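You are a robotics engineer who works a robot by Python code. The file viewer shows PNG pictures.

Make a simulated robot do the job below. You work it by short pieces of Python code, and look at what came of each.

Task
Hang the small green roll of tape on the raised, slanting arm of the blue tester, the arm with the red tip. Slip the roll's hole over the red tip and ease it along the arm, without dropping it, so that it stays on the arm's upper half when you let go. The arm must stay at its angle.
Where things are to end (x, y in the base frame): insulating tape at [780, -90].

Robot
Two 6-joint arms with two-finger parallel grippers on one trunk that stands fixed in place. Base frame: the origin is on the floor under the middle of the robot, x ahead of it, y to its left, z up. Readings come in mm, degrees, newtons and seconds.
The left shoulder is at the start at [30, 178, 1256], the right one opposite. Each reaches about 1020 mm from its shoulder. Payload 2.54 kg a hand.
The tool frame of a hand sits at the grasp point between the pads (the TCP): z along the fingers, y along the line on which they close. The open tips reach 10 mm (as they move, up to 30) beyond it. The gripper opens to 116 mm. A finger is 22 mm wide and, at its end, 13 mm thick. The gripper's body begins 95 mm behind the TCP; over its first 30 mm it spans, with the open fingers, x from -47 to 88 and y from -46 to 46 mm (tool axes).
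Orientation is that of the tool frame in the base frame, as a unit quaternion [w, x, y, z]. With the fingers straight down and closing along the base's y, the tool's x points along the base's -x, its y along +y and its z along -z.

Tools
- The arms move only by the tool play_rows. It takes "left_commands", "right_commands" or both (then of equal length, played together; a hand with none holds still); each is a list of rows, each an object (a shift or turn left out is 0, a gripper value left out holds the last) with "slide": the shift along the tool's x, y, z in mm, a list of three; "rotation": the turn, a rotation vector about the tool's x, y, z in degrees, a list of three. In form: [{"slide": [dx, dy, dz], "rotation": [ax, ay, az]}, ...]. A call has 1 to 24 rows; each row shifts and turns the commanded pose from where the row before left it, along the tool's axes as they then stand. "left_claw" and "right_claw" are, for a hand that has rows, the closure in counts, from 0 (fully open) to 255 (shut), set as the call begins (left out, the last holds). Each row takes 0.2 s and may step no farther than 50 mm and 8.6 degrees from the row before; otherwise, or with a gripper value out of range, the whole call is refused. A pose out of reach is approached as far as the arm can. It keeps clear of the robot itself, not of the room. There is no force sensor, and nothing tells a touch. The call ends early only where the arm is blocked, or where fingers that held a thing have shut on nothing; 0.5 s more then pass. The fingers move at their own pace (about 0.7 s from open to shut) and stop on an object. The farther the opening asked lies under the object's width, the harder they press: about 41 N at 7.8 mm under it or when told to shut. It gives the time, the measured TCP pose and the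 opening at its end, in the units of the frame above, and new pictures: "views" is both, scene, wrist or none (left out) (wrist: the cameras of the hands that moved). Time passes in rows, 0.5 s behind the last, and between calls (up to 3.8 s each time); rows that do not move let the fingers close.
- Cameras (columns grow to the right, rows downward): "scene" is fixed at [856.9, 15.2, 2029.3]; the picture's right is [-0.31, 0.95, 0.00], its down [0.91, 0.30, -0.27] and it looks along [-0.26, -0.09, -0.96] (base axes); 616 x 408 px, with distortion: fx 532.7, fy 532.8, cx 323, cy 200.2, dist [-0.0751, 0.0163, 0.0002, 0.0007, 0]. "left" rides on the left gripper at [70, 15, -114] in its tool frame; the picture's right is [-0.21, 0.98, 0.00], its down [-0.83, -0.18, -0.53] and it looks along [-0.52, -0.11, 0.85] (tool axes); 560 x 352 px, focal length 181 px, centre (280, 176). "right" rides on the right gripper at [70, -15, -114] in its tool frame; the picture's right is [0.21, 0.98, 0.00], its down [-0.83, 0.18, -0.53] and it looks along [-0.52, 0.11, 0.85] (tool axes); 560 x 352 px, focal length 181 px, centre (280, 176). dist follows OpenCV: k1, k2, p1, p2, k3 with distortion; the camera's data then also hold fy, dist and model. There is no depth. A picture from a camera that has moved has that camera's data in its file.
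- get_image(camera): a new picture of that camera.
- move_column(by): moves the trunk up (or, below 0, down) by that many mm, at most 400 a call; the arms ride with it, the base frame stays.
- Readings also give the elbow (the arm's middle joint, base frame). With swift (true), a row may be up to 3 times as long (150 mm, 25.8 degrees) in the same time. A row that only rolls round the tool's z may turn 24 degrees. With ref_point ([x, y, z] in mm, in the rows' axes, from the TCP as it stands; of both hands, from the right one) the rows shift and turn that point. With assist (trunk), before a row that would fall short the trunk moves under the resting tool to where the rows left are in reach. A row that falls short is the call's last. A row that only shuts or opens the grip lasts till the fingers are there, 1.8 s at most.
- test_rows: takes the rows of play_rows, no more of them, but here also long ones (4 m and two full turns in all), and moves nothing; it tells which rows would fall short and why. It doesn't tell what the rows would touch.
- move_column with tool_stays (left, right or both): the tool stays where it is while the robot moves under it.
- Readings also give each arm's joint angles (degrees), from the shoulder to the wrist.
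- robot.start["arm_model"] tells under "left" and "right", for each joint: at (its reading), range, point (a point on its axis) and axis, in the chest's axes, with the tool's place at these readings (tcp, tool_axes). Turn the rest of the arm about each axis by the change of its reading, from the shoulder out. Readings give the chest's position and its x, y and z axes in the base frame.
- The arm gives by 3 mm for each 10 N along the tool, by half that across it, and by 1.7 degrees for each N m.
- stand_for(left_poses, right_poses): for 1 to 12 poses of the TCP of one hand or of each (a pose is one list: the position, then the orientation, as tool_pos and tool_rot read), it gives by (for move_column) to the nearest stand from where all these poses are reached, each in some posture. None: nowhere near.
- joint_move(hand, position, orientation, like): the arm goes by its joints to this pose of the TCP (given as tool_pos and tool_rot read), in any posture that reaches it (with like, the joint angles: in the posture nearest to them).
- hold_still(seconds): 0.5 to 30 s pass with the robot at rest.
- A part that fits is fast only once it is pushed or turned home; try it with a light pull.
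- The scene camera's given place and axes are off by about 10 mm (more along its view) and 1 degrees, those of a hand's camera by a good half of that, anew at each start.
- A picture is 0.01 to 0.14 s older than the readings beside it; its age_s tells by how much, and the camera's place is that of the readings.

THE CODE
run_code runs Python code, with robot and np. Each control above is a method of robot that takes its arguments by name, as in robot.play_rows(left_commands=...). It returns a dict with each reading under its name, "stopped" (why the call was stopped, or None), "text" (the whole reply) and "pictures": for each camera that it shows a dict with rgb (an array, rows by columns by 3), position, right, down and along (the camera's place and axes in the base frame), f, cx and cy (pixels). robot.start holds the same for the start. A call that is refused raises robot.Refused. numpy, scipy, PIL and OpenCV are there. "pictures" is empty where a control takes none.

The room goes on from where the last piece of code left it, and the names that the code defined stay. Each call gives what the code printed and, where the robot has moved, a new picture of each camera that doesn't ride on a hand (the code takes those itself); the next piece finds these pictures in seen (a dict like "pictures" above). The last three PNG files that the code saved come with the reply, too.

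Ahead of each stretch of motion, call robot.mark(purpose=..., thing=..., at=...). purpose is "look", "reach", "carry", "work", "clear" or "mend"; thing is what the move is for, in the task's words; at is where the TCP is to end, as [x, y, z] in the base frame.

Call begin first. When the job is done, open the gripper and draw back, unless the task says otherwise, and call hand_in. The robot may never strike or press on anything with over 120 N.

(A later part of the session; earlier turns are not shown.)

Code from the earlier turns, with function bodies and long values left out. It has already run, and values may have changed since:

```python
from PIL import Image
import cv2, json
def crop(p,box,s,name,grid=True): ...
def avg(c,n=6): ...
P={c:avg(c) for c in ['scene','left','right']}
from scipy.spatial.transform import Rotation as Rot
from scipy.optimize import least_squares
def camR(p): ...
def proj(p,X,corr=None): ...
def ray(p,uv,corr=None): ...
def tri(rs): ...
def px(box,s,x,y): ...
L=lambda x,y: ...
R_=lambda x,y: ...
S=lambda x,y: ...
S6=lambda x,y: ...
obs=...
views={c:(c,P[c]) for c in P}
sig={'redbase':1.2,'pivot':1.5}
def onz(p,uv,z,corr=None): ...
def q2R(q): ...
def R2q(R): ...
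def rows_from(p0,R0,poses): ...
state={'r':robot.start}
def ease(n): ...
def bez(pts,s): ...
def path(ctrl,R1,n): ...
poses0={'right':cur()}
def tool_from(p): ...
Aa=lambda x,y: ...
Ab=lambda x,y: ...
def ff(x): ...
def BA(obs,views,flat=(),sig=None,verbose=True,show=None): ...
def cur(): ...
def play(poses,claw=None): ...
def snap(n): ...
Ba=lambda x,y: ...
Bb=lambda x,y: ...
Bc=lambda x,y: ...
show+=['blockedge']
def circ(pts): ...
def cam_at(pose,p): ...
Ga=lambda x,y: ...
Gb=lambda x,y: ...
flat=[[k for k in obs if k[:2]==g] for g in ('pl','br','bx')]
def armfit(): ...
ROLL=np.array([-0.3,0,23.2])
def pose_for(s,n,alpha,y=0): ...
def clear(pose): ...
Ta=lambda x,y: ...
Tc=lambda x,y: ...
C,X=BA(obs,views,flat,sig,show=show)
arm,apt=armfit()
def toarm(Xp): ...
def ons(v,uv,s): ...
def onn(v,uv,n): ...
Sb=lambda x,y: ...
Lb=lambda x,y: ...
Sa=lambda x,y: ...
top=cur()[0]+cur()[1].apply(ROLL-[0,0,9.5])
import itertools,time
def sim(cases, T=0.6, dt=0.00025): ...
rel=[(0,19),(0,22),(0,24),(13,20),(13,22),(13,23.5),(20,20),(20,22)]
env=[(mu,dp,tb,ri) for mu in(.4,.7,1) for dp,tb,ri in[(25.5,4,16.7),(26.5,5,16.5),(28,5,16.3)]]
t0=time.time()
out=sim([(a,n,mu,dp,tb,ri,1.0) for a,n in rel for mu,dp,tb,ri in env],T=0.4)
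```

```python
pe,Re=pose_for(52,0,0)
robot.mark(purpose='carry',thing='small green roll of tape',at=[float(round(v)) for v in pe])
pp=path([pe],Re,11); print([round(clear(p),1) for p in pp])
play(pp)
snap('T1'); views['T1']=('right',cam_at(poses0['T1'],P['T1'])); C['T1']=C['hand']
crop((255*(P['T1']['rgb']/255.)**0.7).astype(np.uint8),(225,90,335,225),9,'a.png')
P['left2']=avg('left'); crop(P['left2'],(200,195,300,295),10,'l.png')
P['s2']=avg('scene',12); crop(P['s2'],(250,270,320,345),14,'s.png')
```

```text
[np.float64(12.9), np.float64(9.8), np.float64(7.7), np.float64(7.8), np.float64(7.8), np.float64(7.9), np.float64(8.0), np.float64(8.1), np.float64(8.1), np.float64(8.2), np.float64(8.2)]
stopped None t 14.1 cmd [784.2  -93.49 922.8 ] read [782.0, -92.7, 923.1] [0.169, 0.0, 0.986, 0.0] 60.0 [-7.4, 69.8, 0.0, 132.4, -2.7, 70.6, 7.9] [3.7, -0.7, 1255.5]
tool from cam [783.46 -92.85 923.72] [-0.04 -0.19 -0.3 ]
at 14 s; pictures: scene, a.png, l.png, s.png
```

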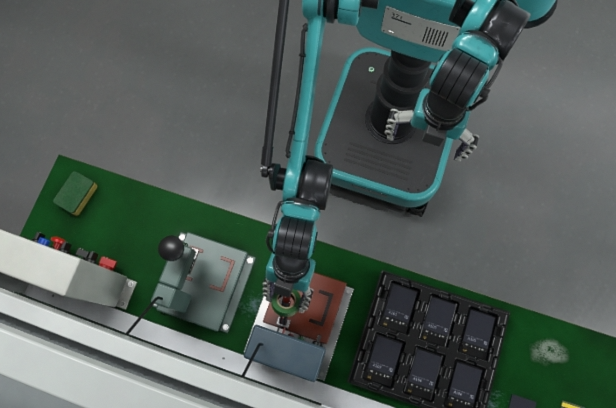

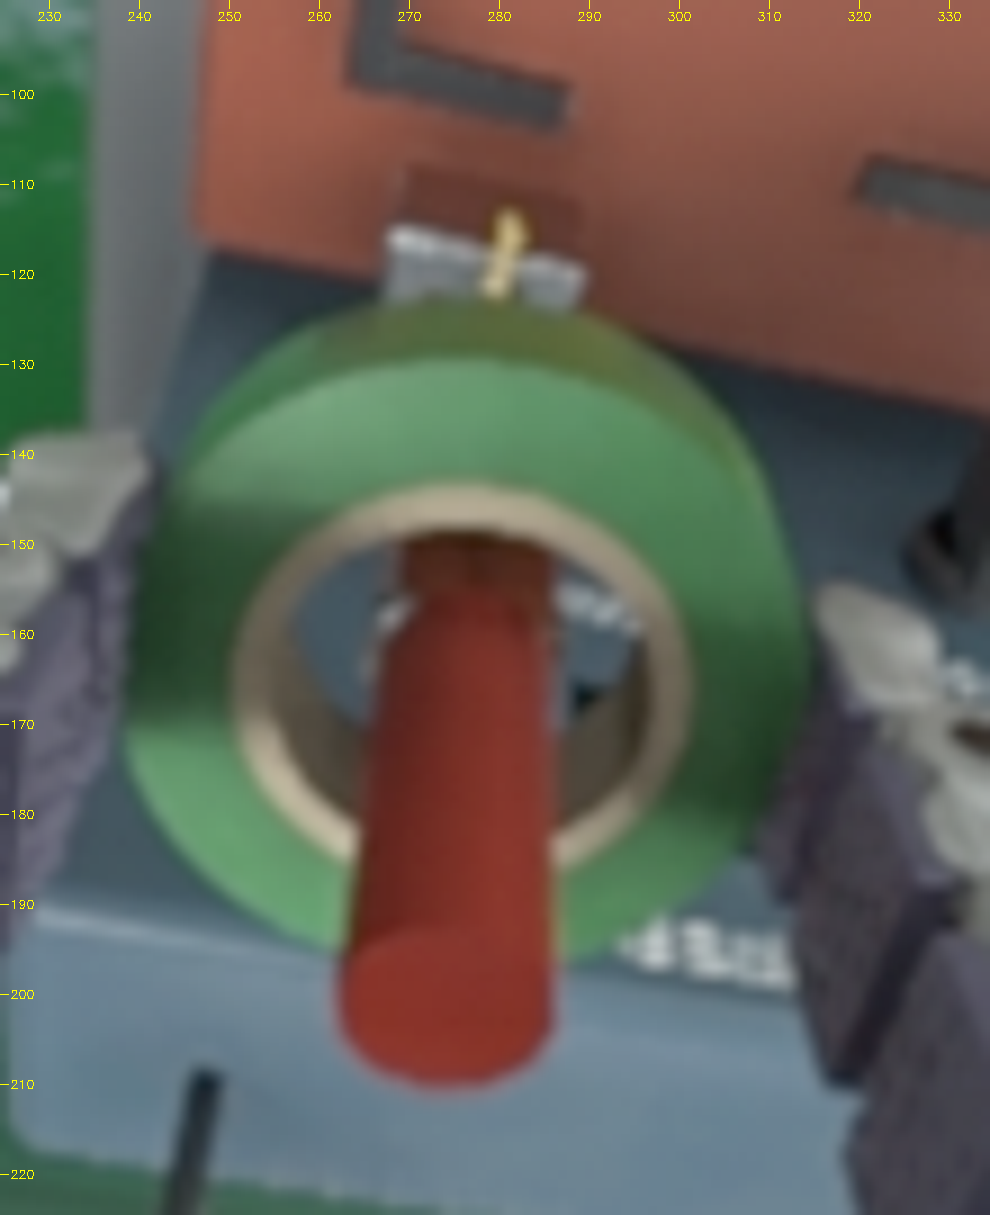

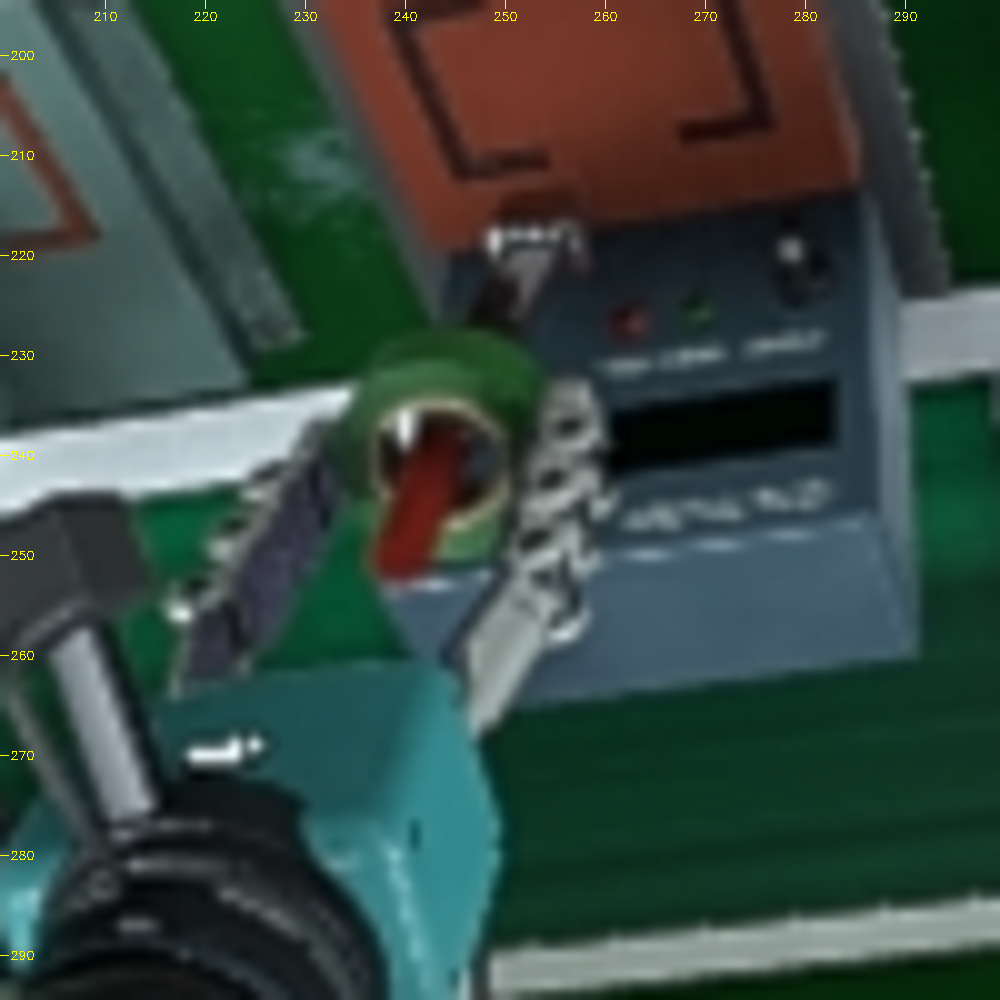

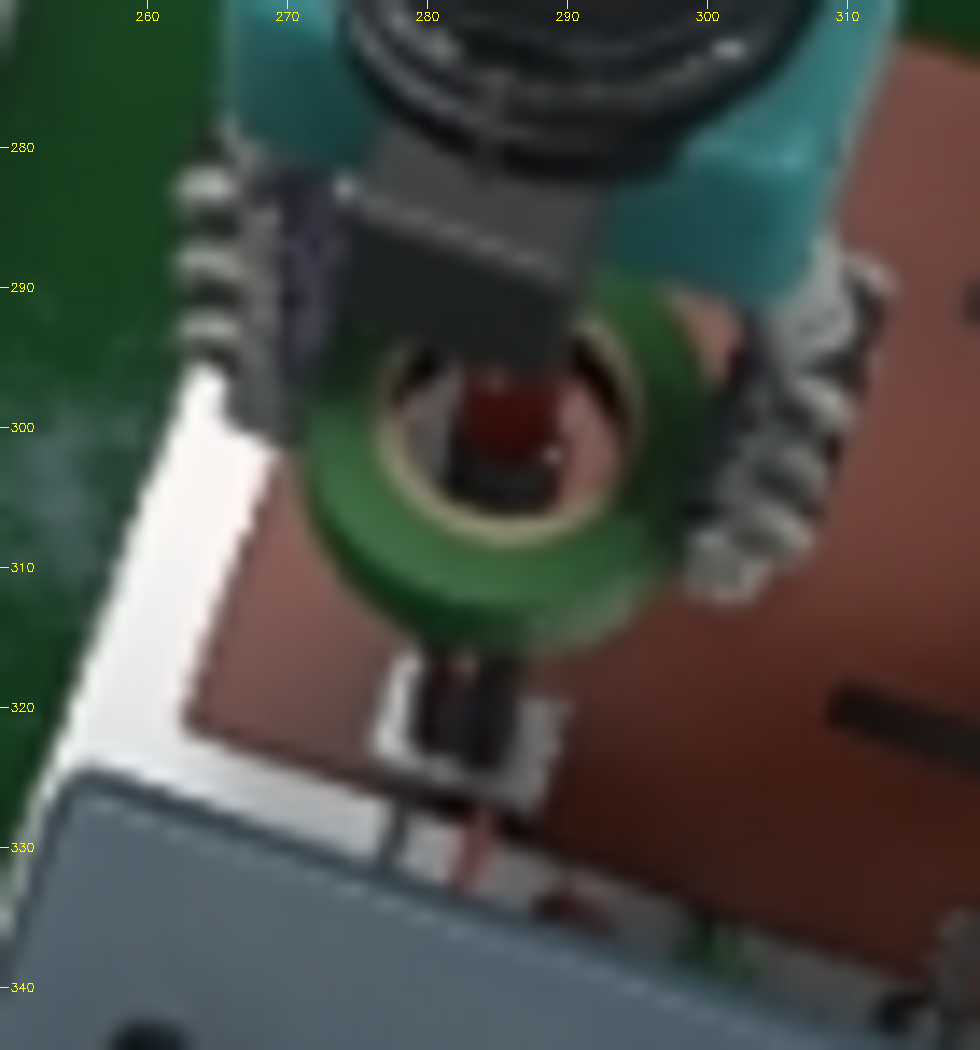

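```python
Ua=lambda x,y:px((225,90),9,x,y)
obs['tip']['T1']=Ua(446,1010)
for k,uv in dict(br_fr=Ua(370,66),pl_fr=Ua(188,242),hg_r=Ua(390,235),hg_l=Ua(585,272),g2tip=Ua(511,213),cable=Ua(207,1078)).items():
    print(k,np.array(uv),proj(views['T1'][1],X[k],C['hand'])[0]); obs[k]['T1']=uv
print('tip',obs['tip']['T1'],proj(views['T1'][1],X['tip'],C['hand'])[0])
C,X=BA(obs,views,flat,sig,show=['tip','g1tip','g2tip','roll','hg_r','hg_l'])
arm,apt=armfit()
print('roll',toarm(cur()[0]+cur()[1].apply(ROLL)))
print('tip rim',[ons('T1',Ua(*a),0) for a in [(335,1003),(557,1012),(447,926),(446,1092)]])
print('probe end',ons('T1',Ua(511,206),arm[9]))
p=avg('right',24); P['T1']['rgb']=p['rgb']
box=(255,105,300,180); s_=16
def over(v,rgb,box,s_,name,lines):
    im=Image.fromarray((255*(rgb/255.)**0.6).astype(np.uint8)).crop(box); im=np.array(im.resize((im.width*s_,im.height*s_),Image.BICUBIC)); im2=im.copy()
    for l in lines:
        uv=(proj(views[v][1],np.array(l),C[v])-box[:2]+0.5)*s_; cv2.polylines(im2,[uv.round().astype(np.int32)],False,(0,255,255),1)
    Image.fromarray(np.hstack([im,im2])).save(name)
def model(t=5,w=8,Lr=49):
    an=np.linspace(0,2*np.pi,30); Ls=[[apt(arm,s,8*np.cos(a),8*np.sin(a)) for a in an] for s in (0,Lr)]
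    Ls+=[[apt(arm,Lr,a*t,b*w) for a,b in[(1,1),(1,-1),(-1,-1),(-1,1),(1,1)]]]+[[apt(arm,s,a*t,b*w) for s in(Lr,170)] for a in(1,-1) for b in (1,-1)]
    Ls+=[[apt(arm,s,arm[7]),apt(arm,s,arm[10])] for s in arm[8:10]]+[[apt(arm,arm[6],n,y) for n,y in[(t,-5),(arm[7],-5),(arm[7],5),(t,5),(t,-5)]]]
    return Ls
over('T1',P['T1']['rgb'],box,s_,'a.png',model())
over('B',P['B']['rgb'],(242,235,282,320),14,'b.png',model())
over('A',P['A']['rgb'],(268,202,305,272),16,'c.png',model())
```

```text
br_fr [265.61  96.83] [266.05  96.08]
pl_fr [245.39 116.39] [245.94 115.74]
hg_r [267.83 115.61] [267.93 115.55]
hg_l [289.5  119.72] [289.53 119.43]
g2tip [281.28 113.17] [281.58 112.33]
cable [247.5  209.28] [247.72 209.56]
tip (274.05555555555554, 201.72222222222223) [274.85 202.01]
scene [ -7.01  -8.4  -18.9   -0.54   0.15  -0.18]
left [ 5.95  4.29 17.56 -0.4   0.14  0.06]
right [ 3.23 -0.1   1.16 -0.07  0.02  0.07]
hand [ 3.09 -0.25  1.16 -0.05  0.02  0.04]
A [ 2.28  0.3   2.15 -0.18 -0.04 -0.04]
B [ 3.21 -0.83  1.02  0.01  0.03  0.06]
G0 [ 3.12 -0.79  1.26 -0.03  0.03  0.07]
T0 [ 3.19  0.24  0.73 -0.03  0.05  0.07]
T1 [ 3.36 -0.22  0.8  -0.    0.04  0.05]
[ 9.82 22.97 10.63]
roll [ 654.11 -104.61  765.87] [0.88 0.56 1.99] {'left': 0.1, 'right': 0.1, 'scene': 0.1, 'A': 0.1, 'B': 0.1, 'G0': 0.0}
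tip [775.66 -93.53 949.49] [1.11 0.53 1.28] {'left': 0.2, 'right': 0.3, 'scene': 0.1, 'A': 0.3, 'T0': 0.1, 'T1': 0.0}
g1tip [776.85 -93.8  862.77] [2.89 0.95 2.45] {'left': 0.3, 'right': 0.2, 'A': 0.1, 'B': 0.1}
g2tip [791.63 -93.85 827.17] [1.92 0.77 2.52] {'left': 0.5, 'right': 0.4, 'A': 0.3, 'B': 0.4, 'T0': 0.4, 'T1': 0.3}
hg_r [ 824.11 -108.54  789.  ] [1.49 0.78 1.81] {'B': 0.4, 'G0': 0.3, 'scene': 0.3, 'left': 0.6, 'T0': 0.5, 'T1': 0.3}
hg_l [822.67 -78.56 789.46] [1.49 0.8  1.8 ] {'B': 0.3, 'G0': 0.2, 'scene': 0.3, 'left': 0.1, 'T0': 0.4, 'T1': 0.3}
tip,theta,r,Lr,sb,db,s1,s2,dp,t,sb2
 [775.5  -93.58 949.63  19.67   8.22  48.36  76.96  14.11  83.92 120.28  26.44   4.5  127.41] 
 [0.39 0.11 0.3  1.   0.52 1.   1.07 1.63 1.06 1.26 1.79 2.02 1.34] 15.942295394716073
roll [51.39  0.66  0.09]
tip rim [array([ 0.  , -0.88, -7.46]), array([0.  , 1.47, 7.41]), array([ 0.  ,  7.07, -1.3 ]), array([ 0.  , -7.22,  1.43])]
probe end [120.28  26.73  -0.3 ]
at 14 s; pictures: a.png, b.png, c.png
```

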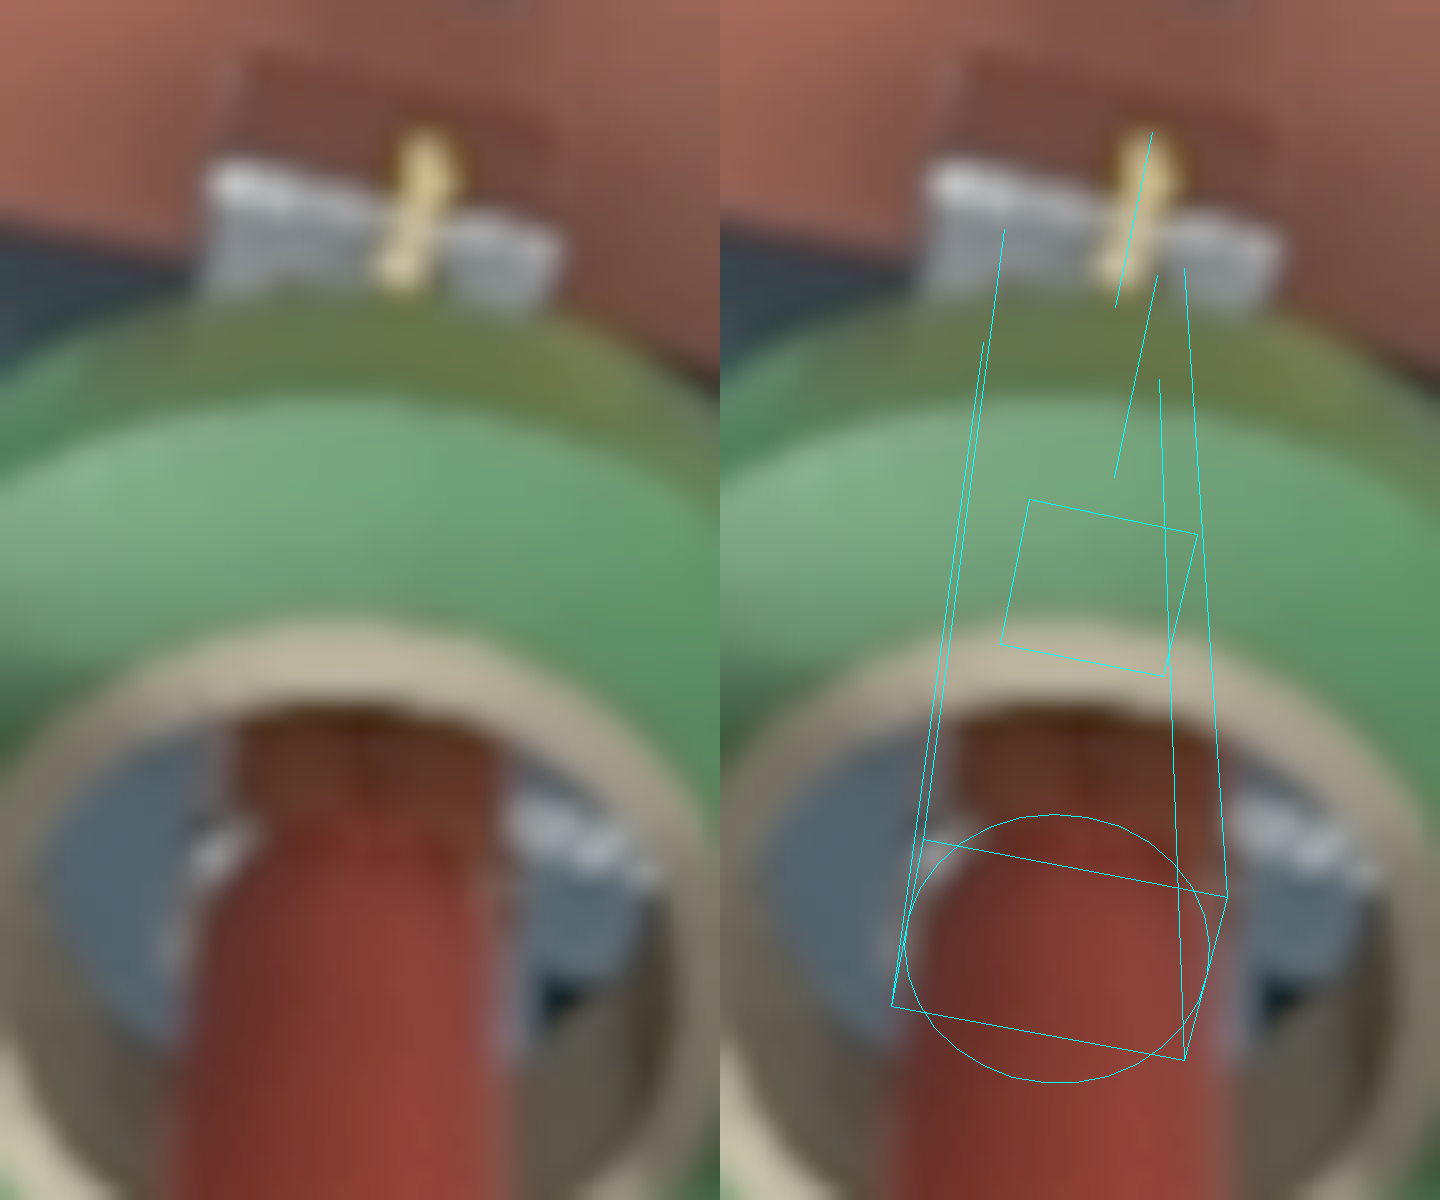

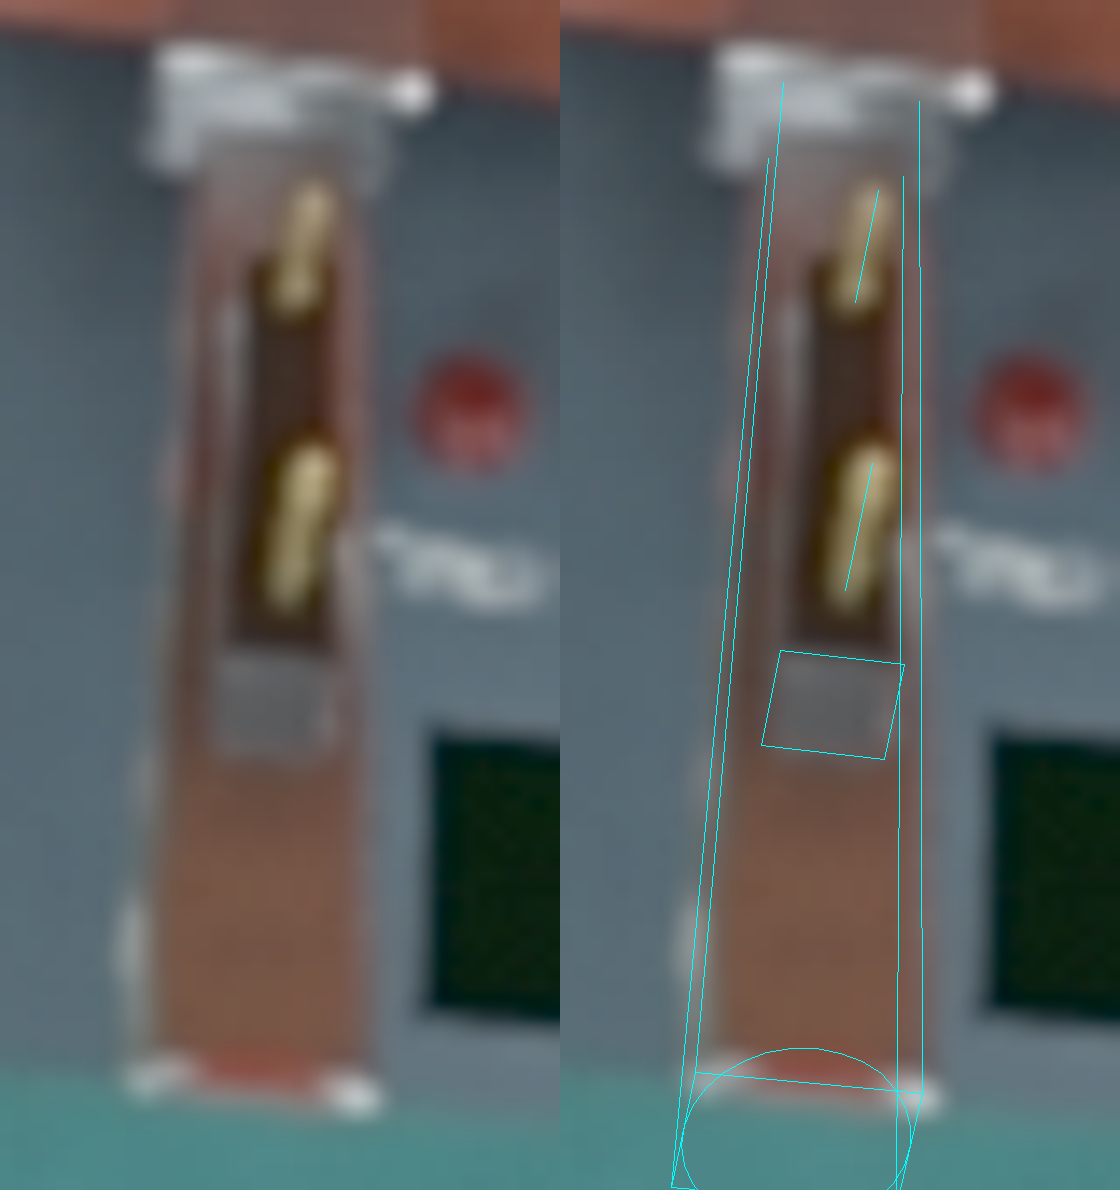

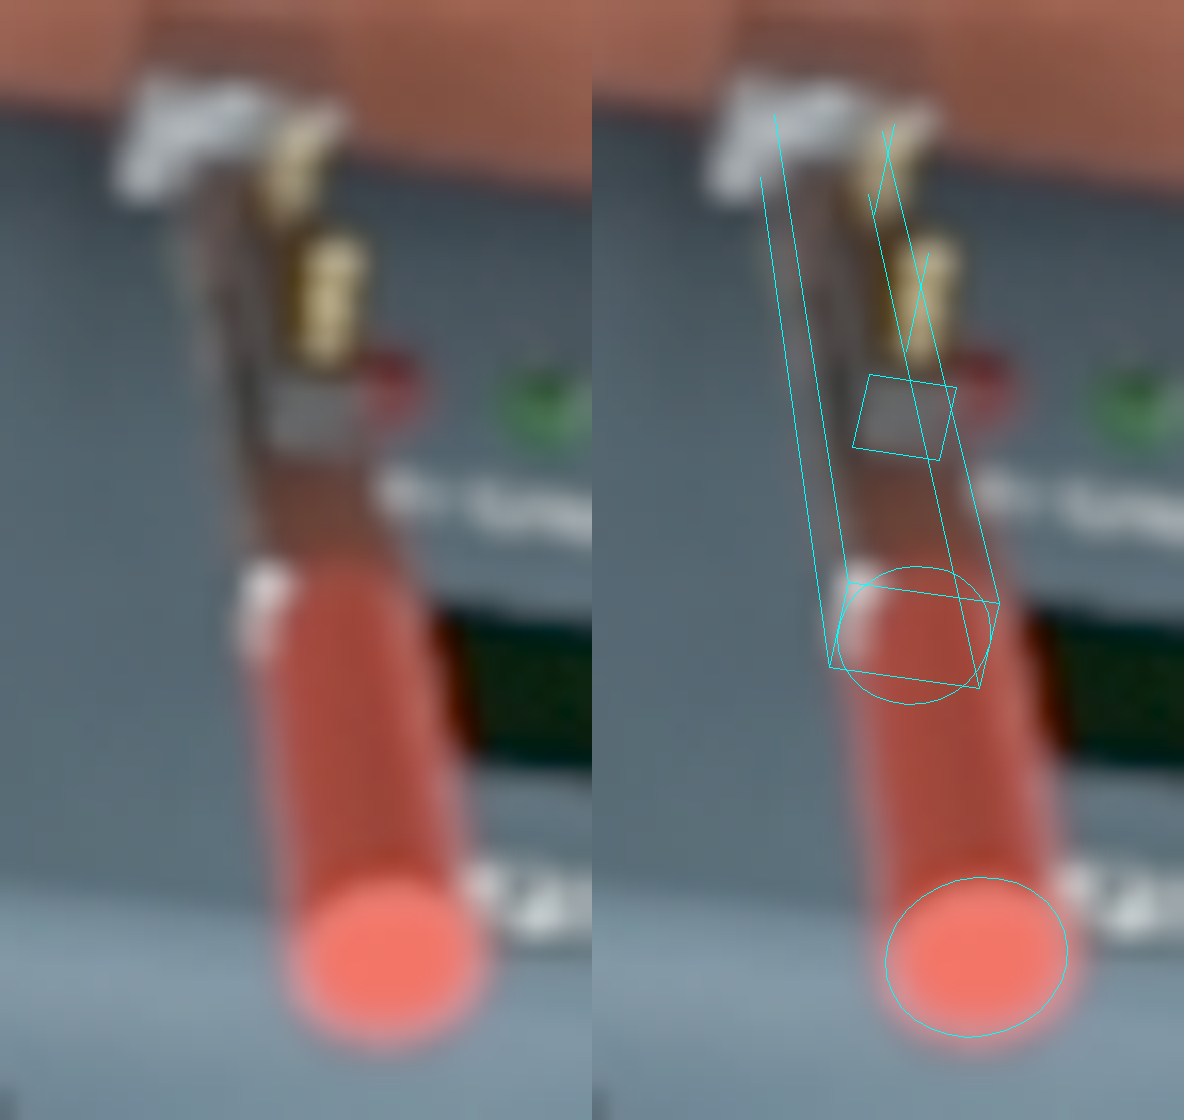

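```python
def seat(nf,sf,al):
    a=np.radians(al); return sf+16.7*np.sin(a)-9.5*np.cos(a), nf-16.7*np.cos(a)-9.5*np.sin(a), al
c0=toarm(cur()[0]+cur()[1].apply(ROLL)); a0=np.array([c0[0],c0[1],arm[3]-19.38]); a1=np.array(seat(23.9,83.4,13.5)); print(a0,a1)
us=[0.08,0.25,0.45,0.64,0.79,0.9,0.96,1.0]
pp=[pose_for(a0[0]+(a1[0]-a0[0])*u,*(a0[1:]+(a1[1:]-a0[1:])*min(1,u/0.9))) for u in us]
tst=robot.test_rows(right_commands=rows_from(*cur(),pp+[pose_for(*seat(23.9,87,13.5))]))['text']; print(tst)
if 'every row' in tst:
    robot.mark(purpose='carry',thing='small green roll of tape',at=[float(round(v)) for v in pp[-1][0]])
    play(pp,claw=123)
    snap('T2'); views['T2']=('right',cam_at(poses0['T2'],P['T2'])); C['T2']=C['hand']
    crop((255*(P['T2']['rgb']/255.)**0.7).astype(np.uint8),(225,90,335,225),9,'a.png')
    over('T2',P['T2']['rgb'],(250,110,310,225),10,'b.png',model())
    P['left3']=avg('left'); crop(P['left3'],(200,195,300,295),10,'l.png')
```

```text
[51.39  0.66  0.29] [78.06  5.44 13.5 ]
every row is in reach
stopped None t 16.0 cmd [793.86 -93.58 897.32] read [792.5, -93.8, 901.3] [0.053, 0.001, 0.999, -0.003] 61.4 [-6.7, 82.4, 0.0, 118.3, -1.0, 83.8, 6.8] [3.0, 0.4, 1254.9]
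tool from cam [791.71 -93.6  901.45] [ 0.24  0.05 -0.22]
at 16 s; pictures: scene, a.png, b.png, l.png
```

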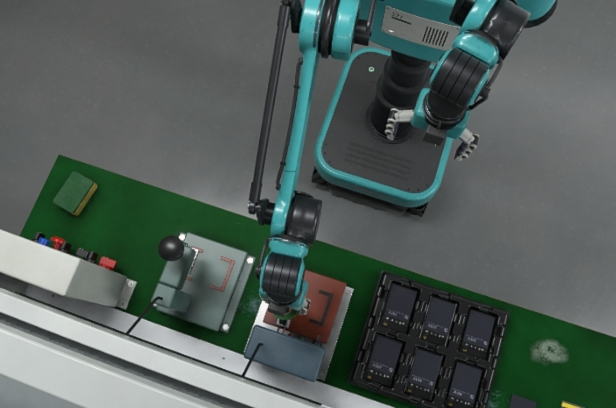

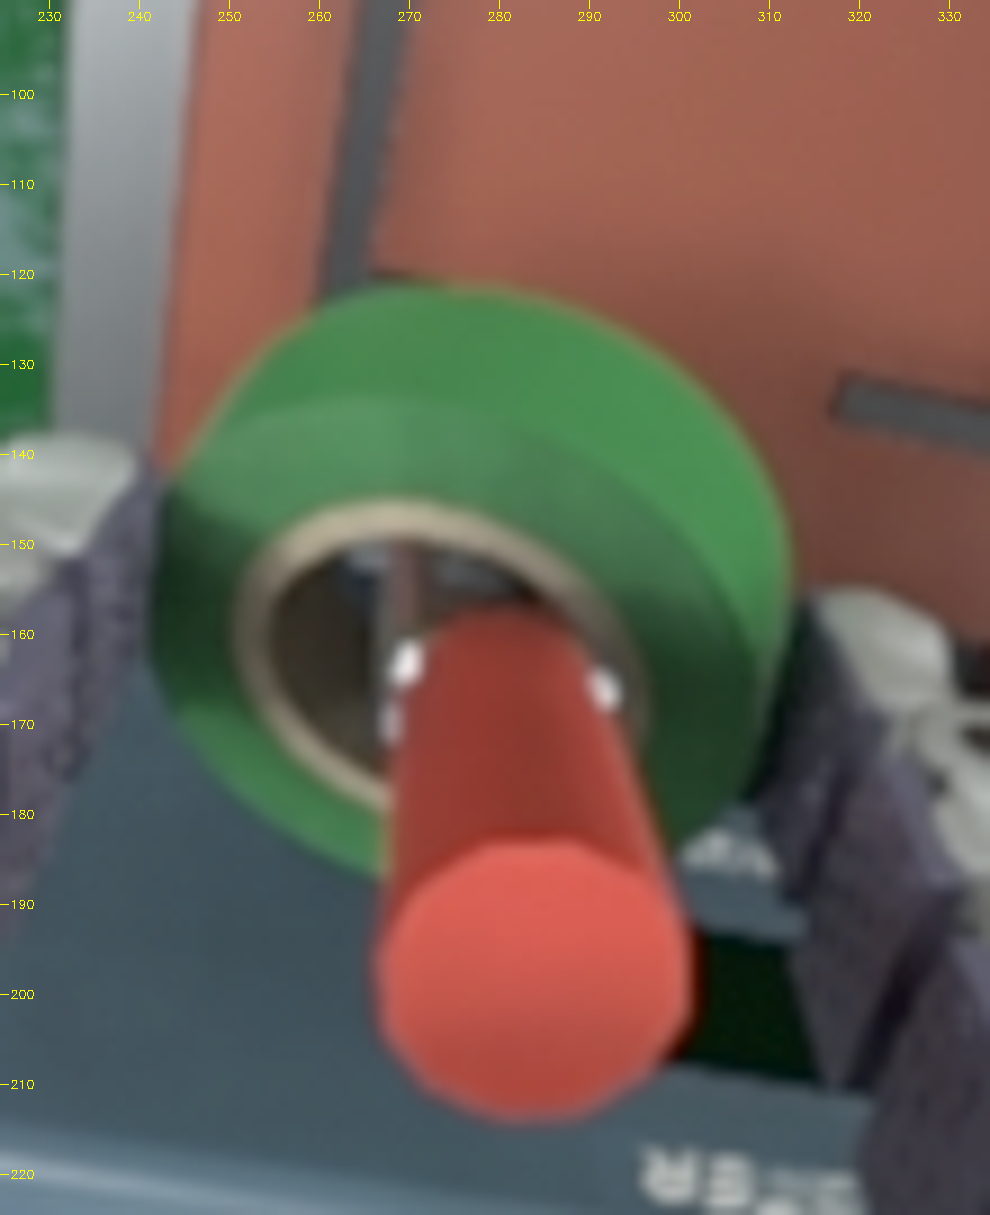

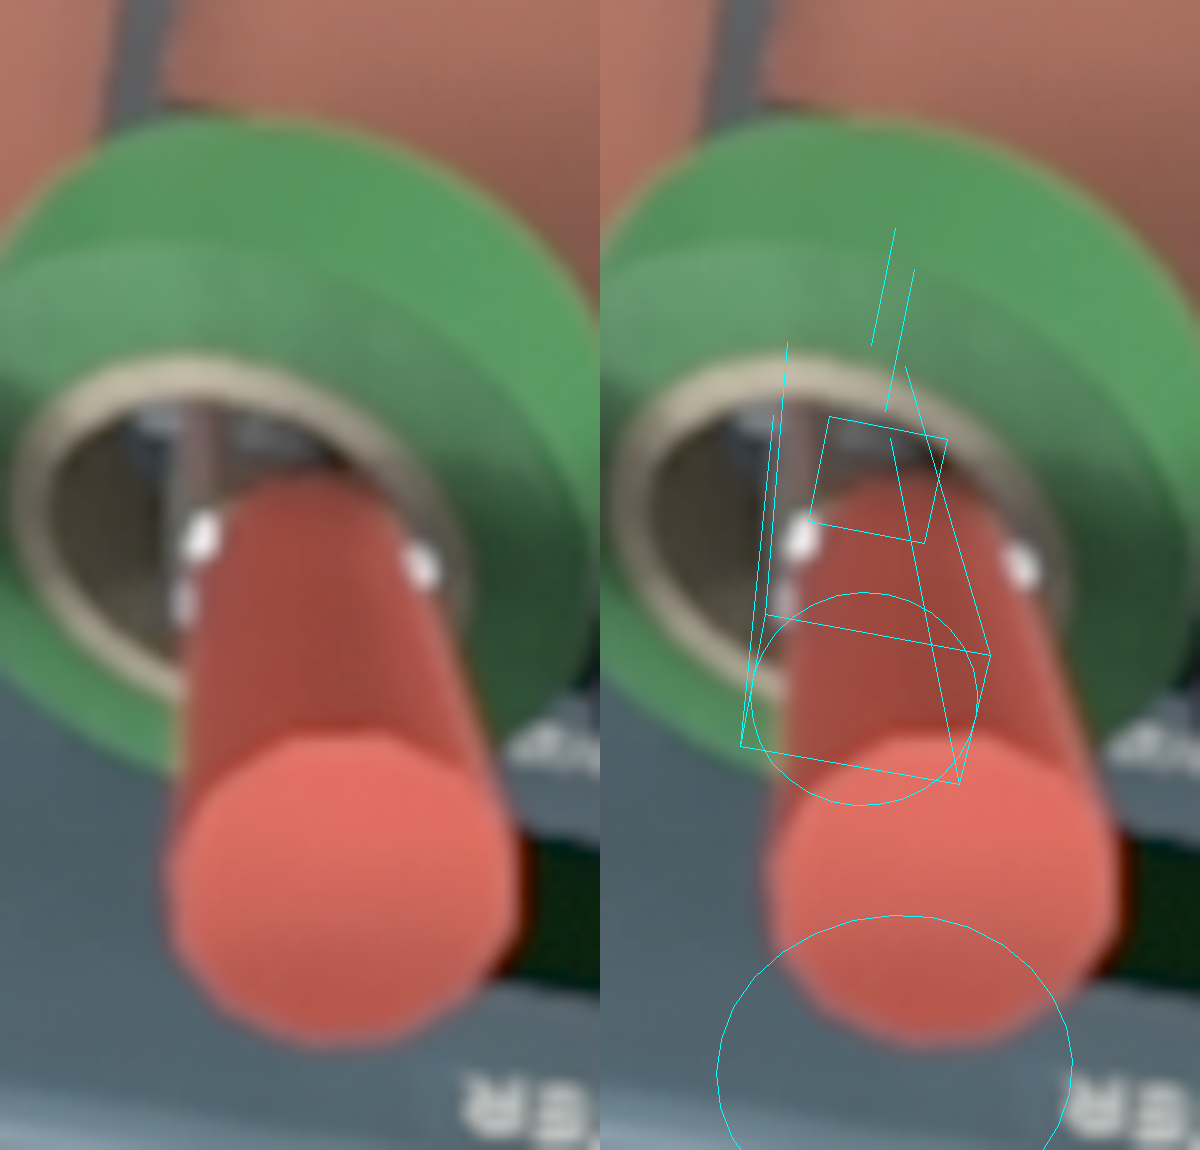

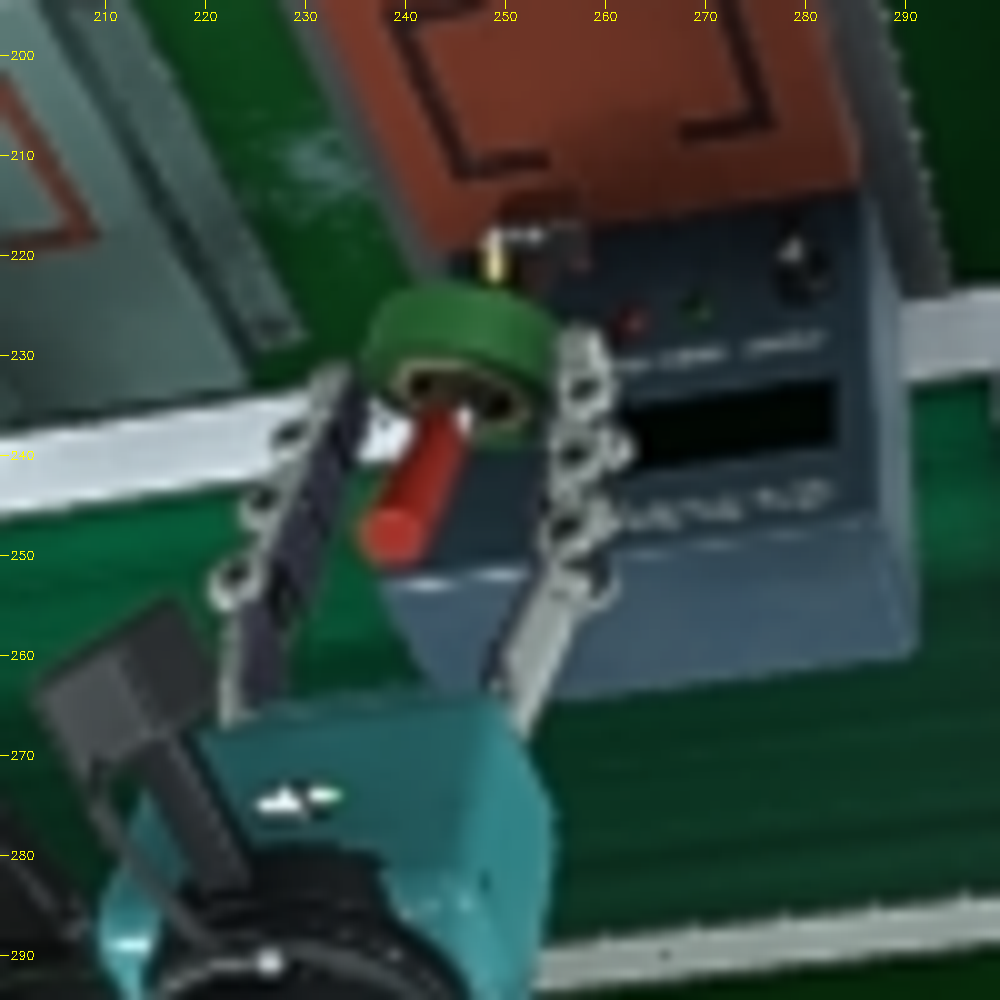

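```python
print(state['r']['text'])
P['T2']=avg('right',12)
Image.fromarray(P['T2']['rgb']).resize((1120,704),Image.BICUBIC).save('r.png')
crop(P['T2'],(215,30,395,290),5,'a.png')
P['s3']=avg('scene',12); crop((255*(P['s3']['rgb']/255.)**0.6).astype(np.uint8),(250,280,320,345),14,'s.png')
```

```text
time: 16.0
left_tool_pos: [452.0, 76.7, 1135.1]
left_tool_rot: [-0.001, 0.0, 1.0, -0.001]
left_opening: 116.0
left_joint angles: [-13.7, 14.3, 0.0, 131.7, -0.1, 89.9, 13.7]
left_elbow: [113.7, 157.3, 1597.4]
right_tool_pos: [792.5, -93.8, 901.3]
right_tool_rot: [0.053, 0.001, 0.999, -0.003]
right_opening: 61.4
right_joint angles: [-6.7, 82.4, 0.0, 118.3, -1.0, 83.8, 6.8]
right_elbow: [377.9, -136.5, 1302.9]
right joints allow a turn about the tool's z of: [160.0, -180.0]
trunk travel left (down, up): [-304.0, 236.0]
chest position: [3.0, 0.4, 1254.9]
chest axes: [[1.0, 0.0, -0.0024], [0.0, 1.0, 0.0], [0.0024, 0.0, 1.0]]
at 16 s; pictures: r.png, a.png, s.png
```

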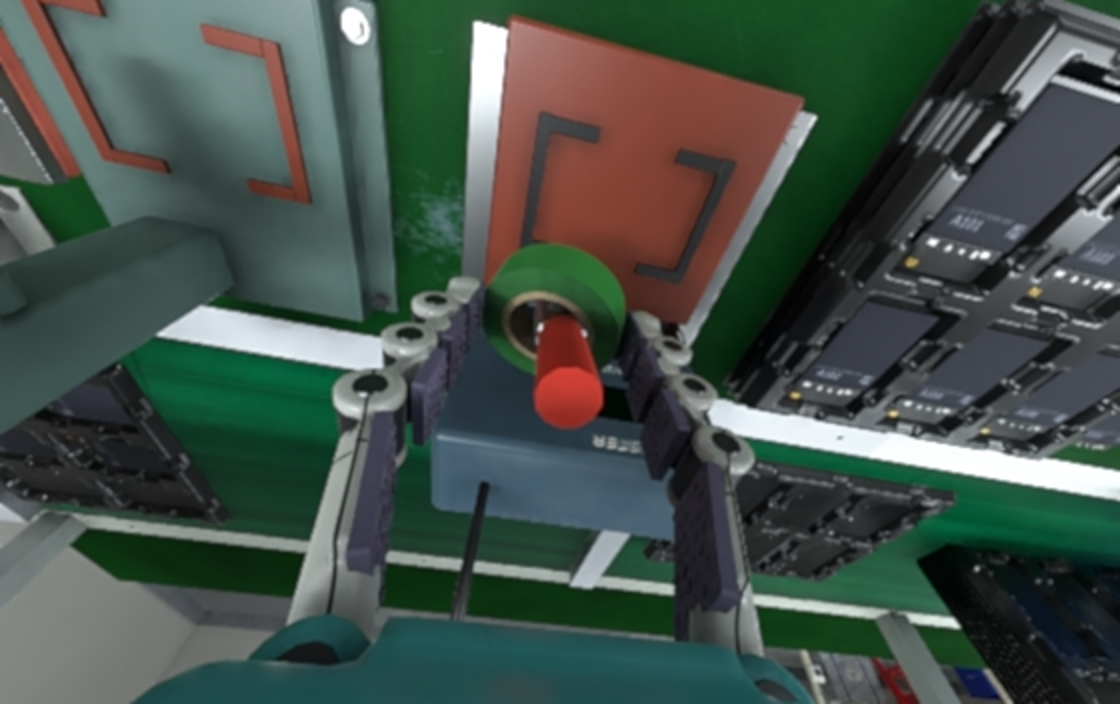

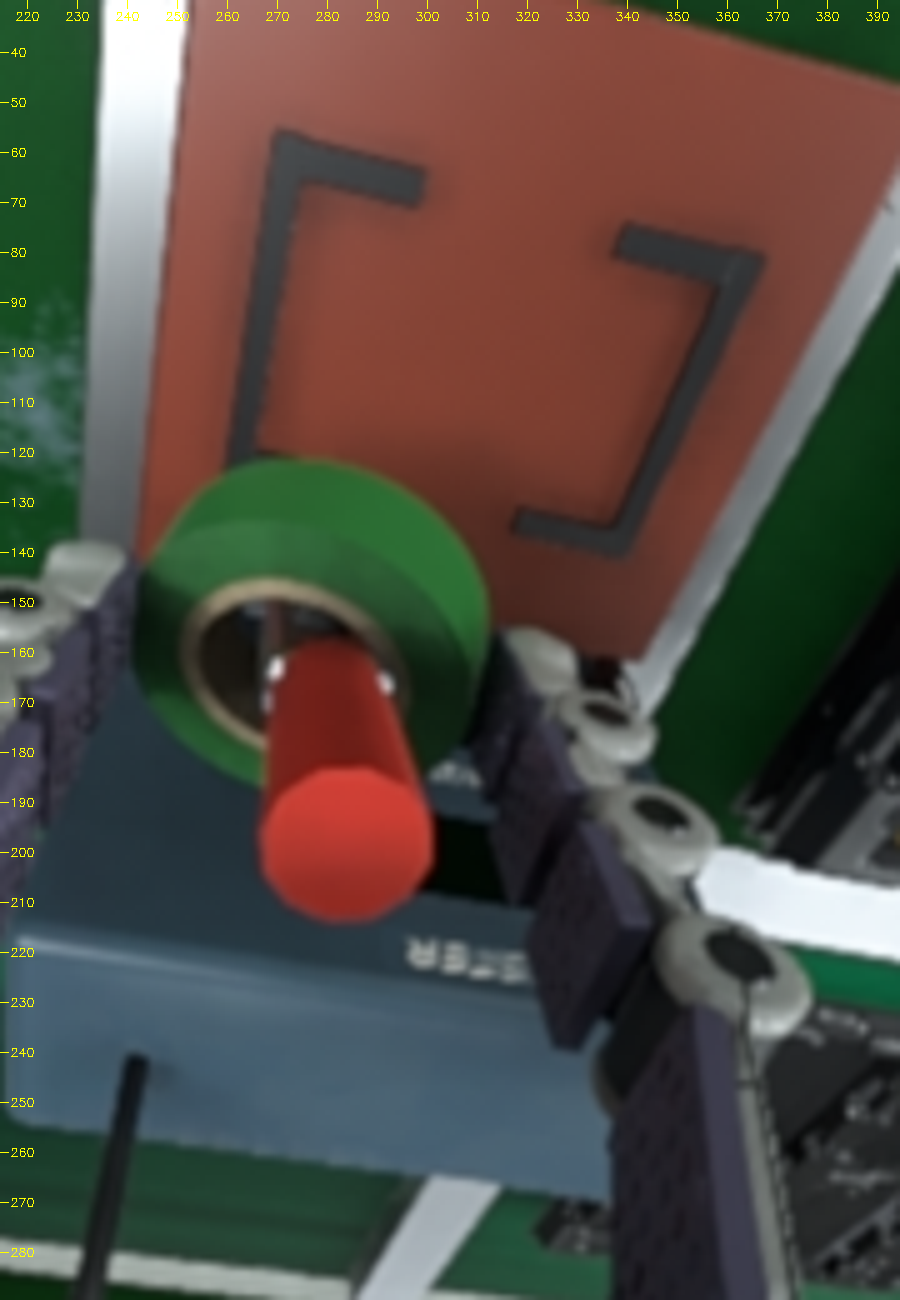

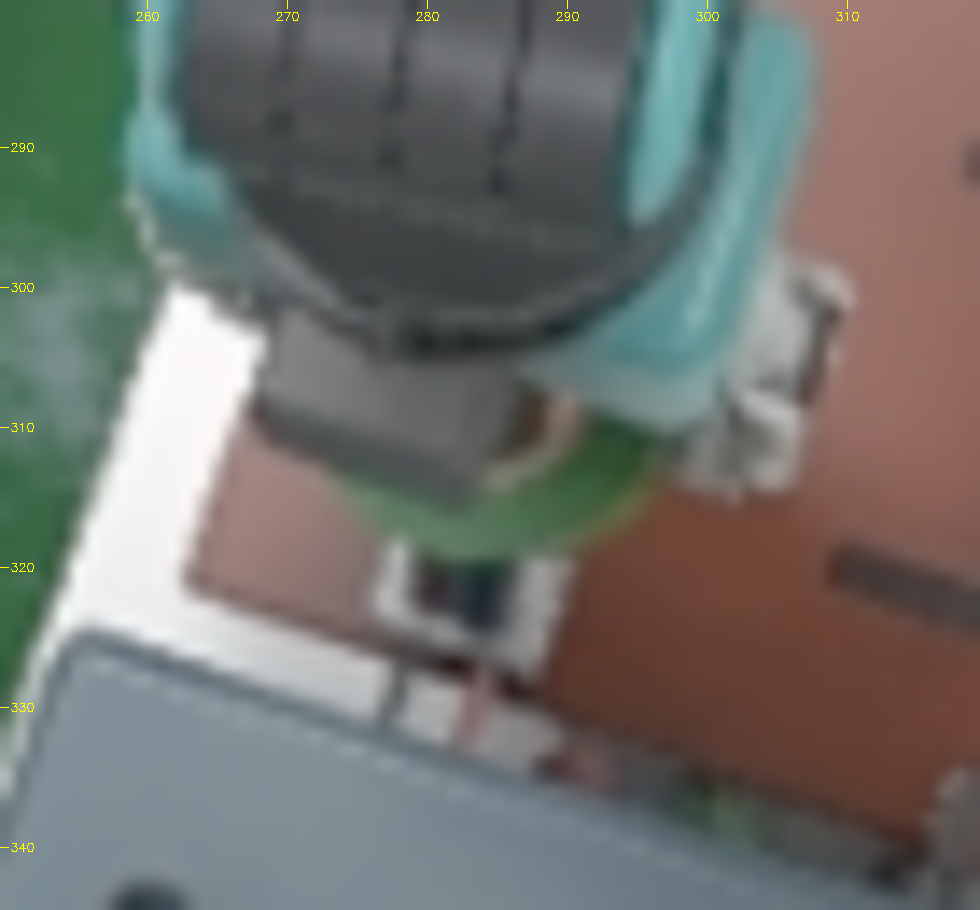

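```python
Va=lambda x,y:px((215,30),5,x,y); V2=lambda x,y:px((0,0),2,x,y)
fx={'br_nr':Va(288,157),'br_nl':Va(738,268),'br_fl':Va(620,545),'cable':Va(137,1062),'pl_nr':V2(511,22),'pl_nl':V2(803,101)}
base=cam_at((np.array([793,-94,900.3]),poses0['T2'][1]),P['T2'])
s=least_squares(lambda x:np.r_[np.concatenate([(proj(base,X[k],C['hand']+x)[0]-uv)/.5 for k,uv in fx.items()]),x/[1.5,1.5,1.5,.3,.3,.3]],np.zeros(6)); print(s.x,s.fun)
views['T2']=('right',base); C['T2']=C['hand']+s.x
ec=Ua(535,982); tip2,e=tri([ray(base,ec,C['T2']),ray(P['left'],px((200,195),10,391,537),C['left'])]); print('tip now',tip2,e,toarm(tip2),np.degrees(np.arctan2(toarm(tip2)[1],174)), ons('T2',ec,0))
def ringfit(sets,x0):
    an=np.linspace(0,2*np.pi,721)
    def rim(x,r,h):
        R=Rot.from_rotvec(np.radians([x[3],x[4],0])); return x[:3]+R.apply(np.c_[r*np.cos(an),r*np.sin(an),h+0*an])
    def f(x):
        o=[]
        for v,r,h,pts in sets:
            uv=proj(views[v][1],rim(x,r,h),C[v]).astype(np.float32)
            o+=[cv2.pointPolygonTest(uv,(float(a),float(b)),True) for a,b in pts]
        return np.array(o)
    def J(x): return np.array([(f(x+d)-f(x-d))/0.1 for d in np.eye(5)*0.05]).T
    s=least_squares(f,x0,jac=J); ax=Rot.from_rotvec(np.radians([s.x[3],s.x[4],0])).apply([0,0,1]); print('ring',s.x,'axis',ax,'rms',s.fun.std(),'arm frame',toarm(s.x[:3]),toarm(arm[:3]+ax)); return s.x,ax
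sets=[('T2',31.4,9.5,[Ua(*a) for a in[(380,397),(500,410),(600,455),(700,540),(760,670),(148,640),(190,745),(280,830),(370,873),(690,835),(230,430)]]),
('T2',31.4,-9.5,[Ua(*a) for a in[(440,283),(560,303),(680,372),(770,480),(793,580),(300,322),(240,385)]]),
('T2',16.7,9.5,[Ua(*a) for a in[(270,632),(300,570),(390,538),(480,557),(550,600),(300,712),(370,772)]])]
rx,ax=ringfit(sets,np.array([796,-93,872,10,10.]))
R=poses0['T2'][1]; print('in tool',R.inv().apply(rx[:3]-[793,-94,900.3]),R.inv().apply(ax))
```

```text
[-0.41  1.35 -1.76  0.36 -0.21 -0.01] [-0.49  1.31  0.42  1.3  -1.83 -0.2   1.11 -0.43 -0.9  -1.47  1.26  0.06 -0.27  0.9  -1.17  1.2  -0.69 -0.05]
tip now [768.2  -93.89 948.33] [np.float64(0.26153558720434616), np.float64(0.26153558720440256)] [-1.24  7.32 -0.31] 2.407613616602528 [ 0.    6.47 -0.02]
ring [798.75 -95.01 867.64  11.01   9.28] axis [ 0.16 -0.19  0.97] rms 0.4666654027399362 arm frame [85.03  5.71 -1.43] [-0.86 -0.48 -0.19]
in tool [-2.21 -1.01 33.09] [-0.26 -0.19 -0.95]
at 16 s; pictures: none, as the robot has not moved
```

```python
p0,R0=cur(); pe=p0+[-0.5,0,5]
robot.mark(purpose='mend',thing='small green roll of tape',at=[float(round(v)) for v in pe])
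play([(p0+[-0.3,0,3],R0),(pe,R0),(pe,R0)],claw=72)
snap('T3'); views['T3']=('right',cam_at(poses0['T3'],P['T3'])); C['T3']=C['hand']
crop((255*(P['T3']['rgb']/255.)**0.7).astype(np.uint8),(225,90,335,225),9,'a.png')
crop(P['T3'],(215,30,395,290),5,'b.png')
P['left4']=avg('left'); crop(P['left4'],(200,195,300,295),10,'l.png')
```

```text
stopped None t 16.9 cmd [793.36 -93.58 902.32] read [792.3, -91.8, 903.2] [0.057, 0.001, 0.998, -0.003] 83.2 [-6.7, 81.6, 0.0, 118.9, -1.0, 83.4, 6.9] [3.7, -0.8, 1254.6]
tool from cam [792.81 -93.25 904.19] [ 0.14 -0.45 -0.26]
at 17 s; pictures: scene, a.png, b.png, l.png
```

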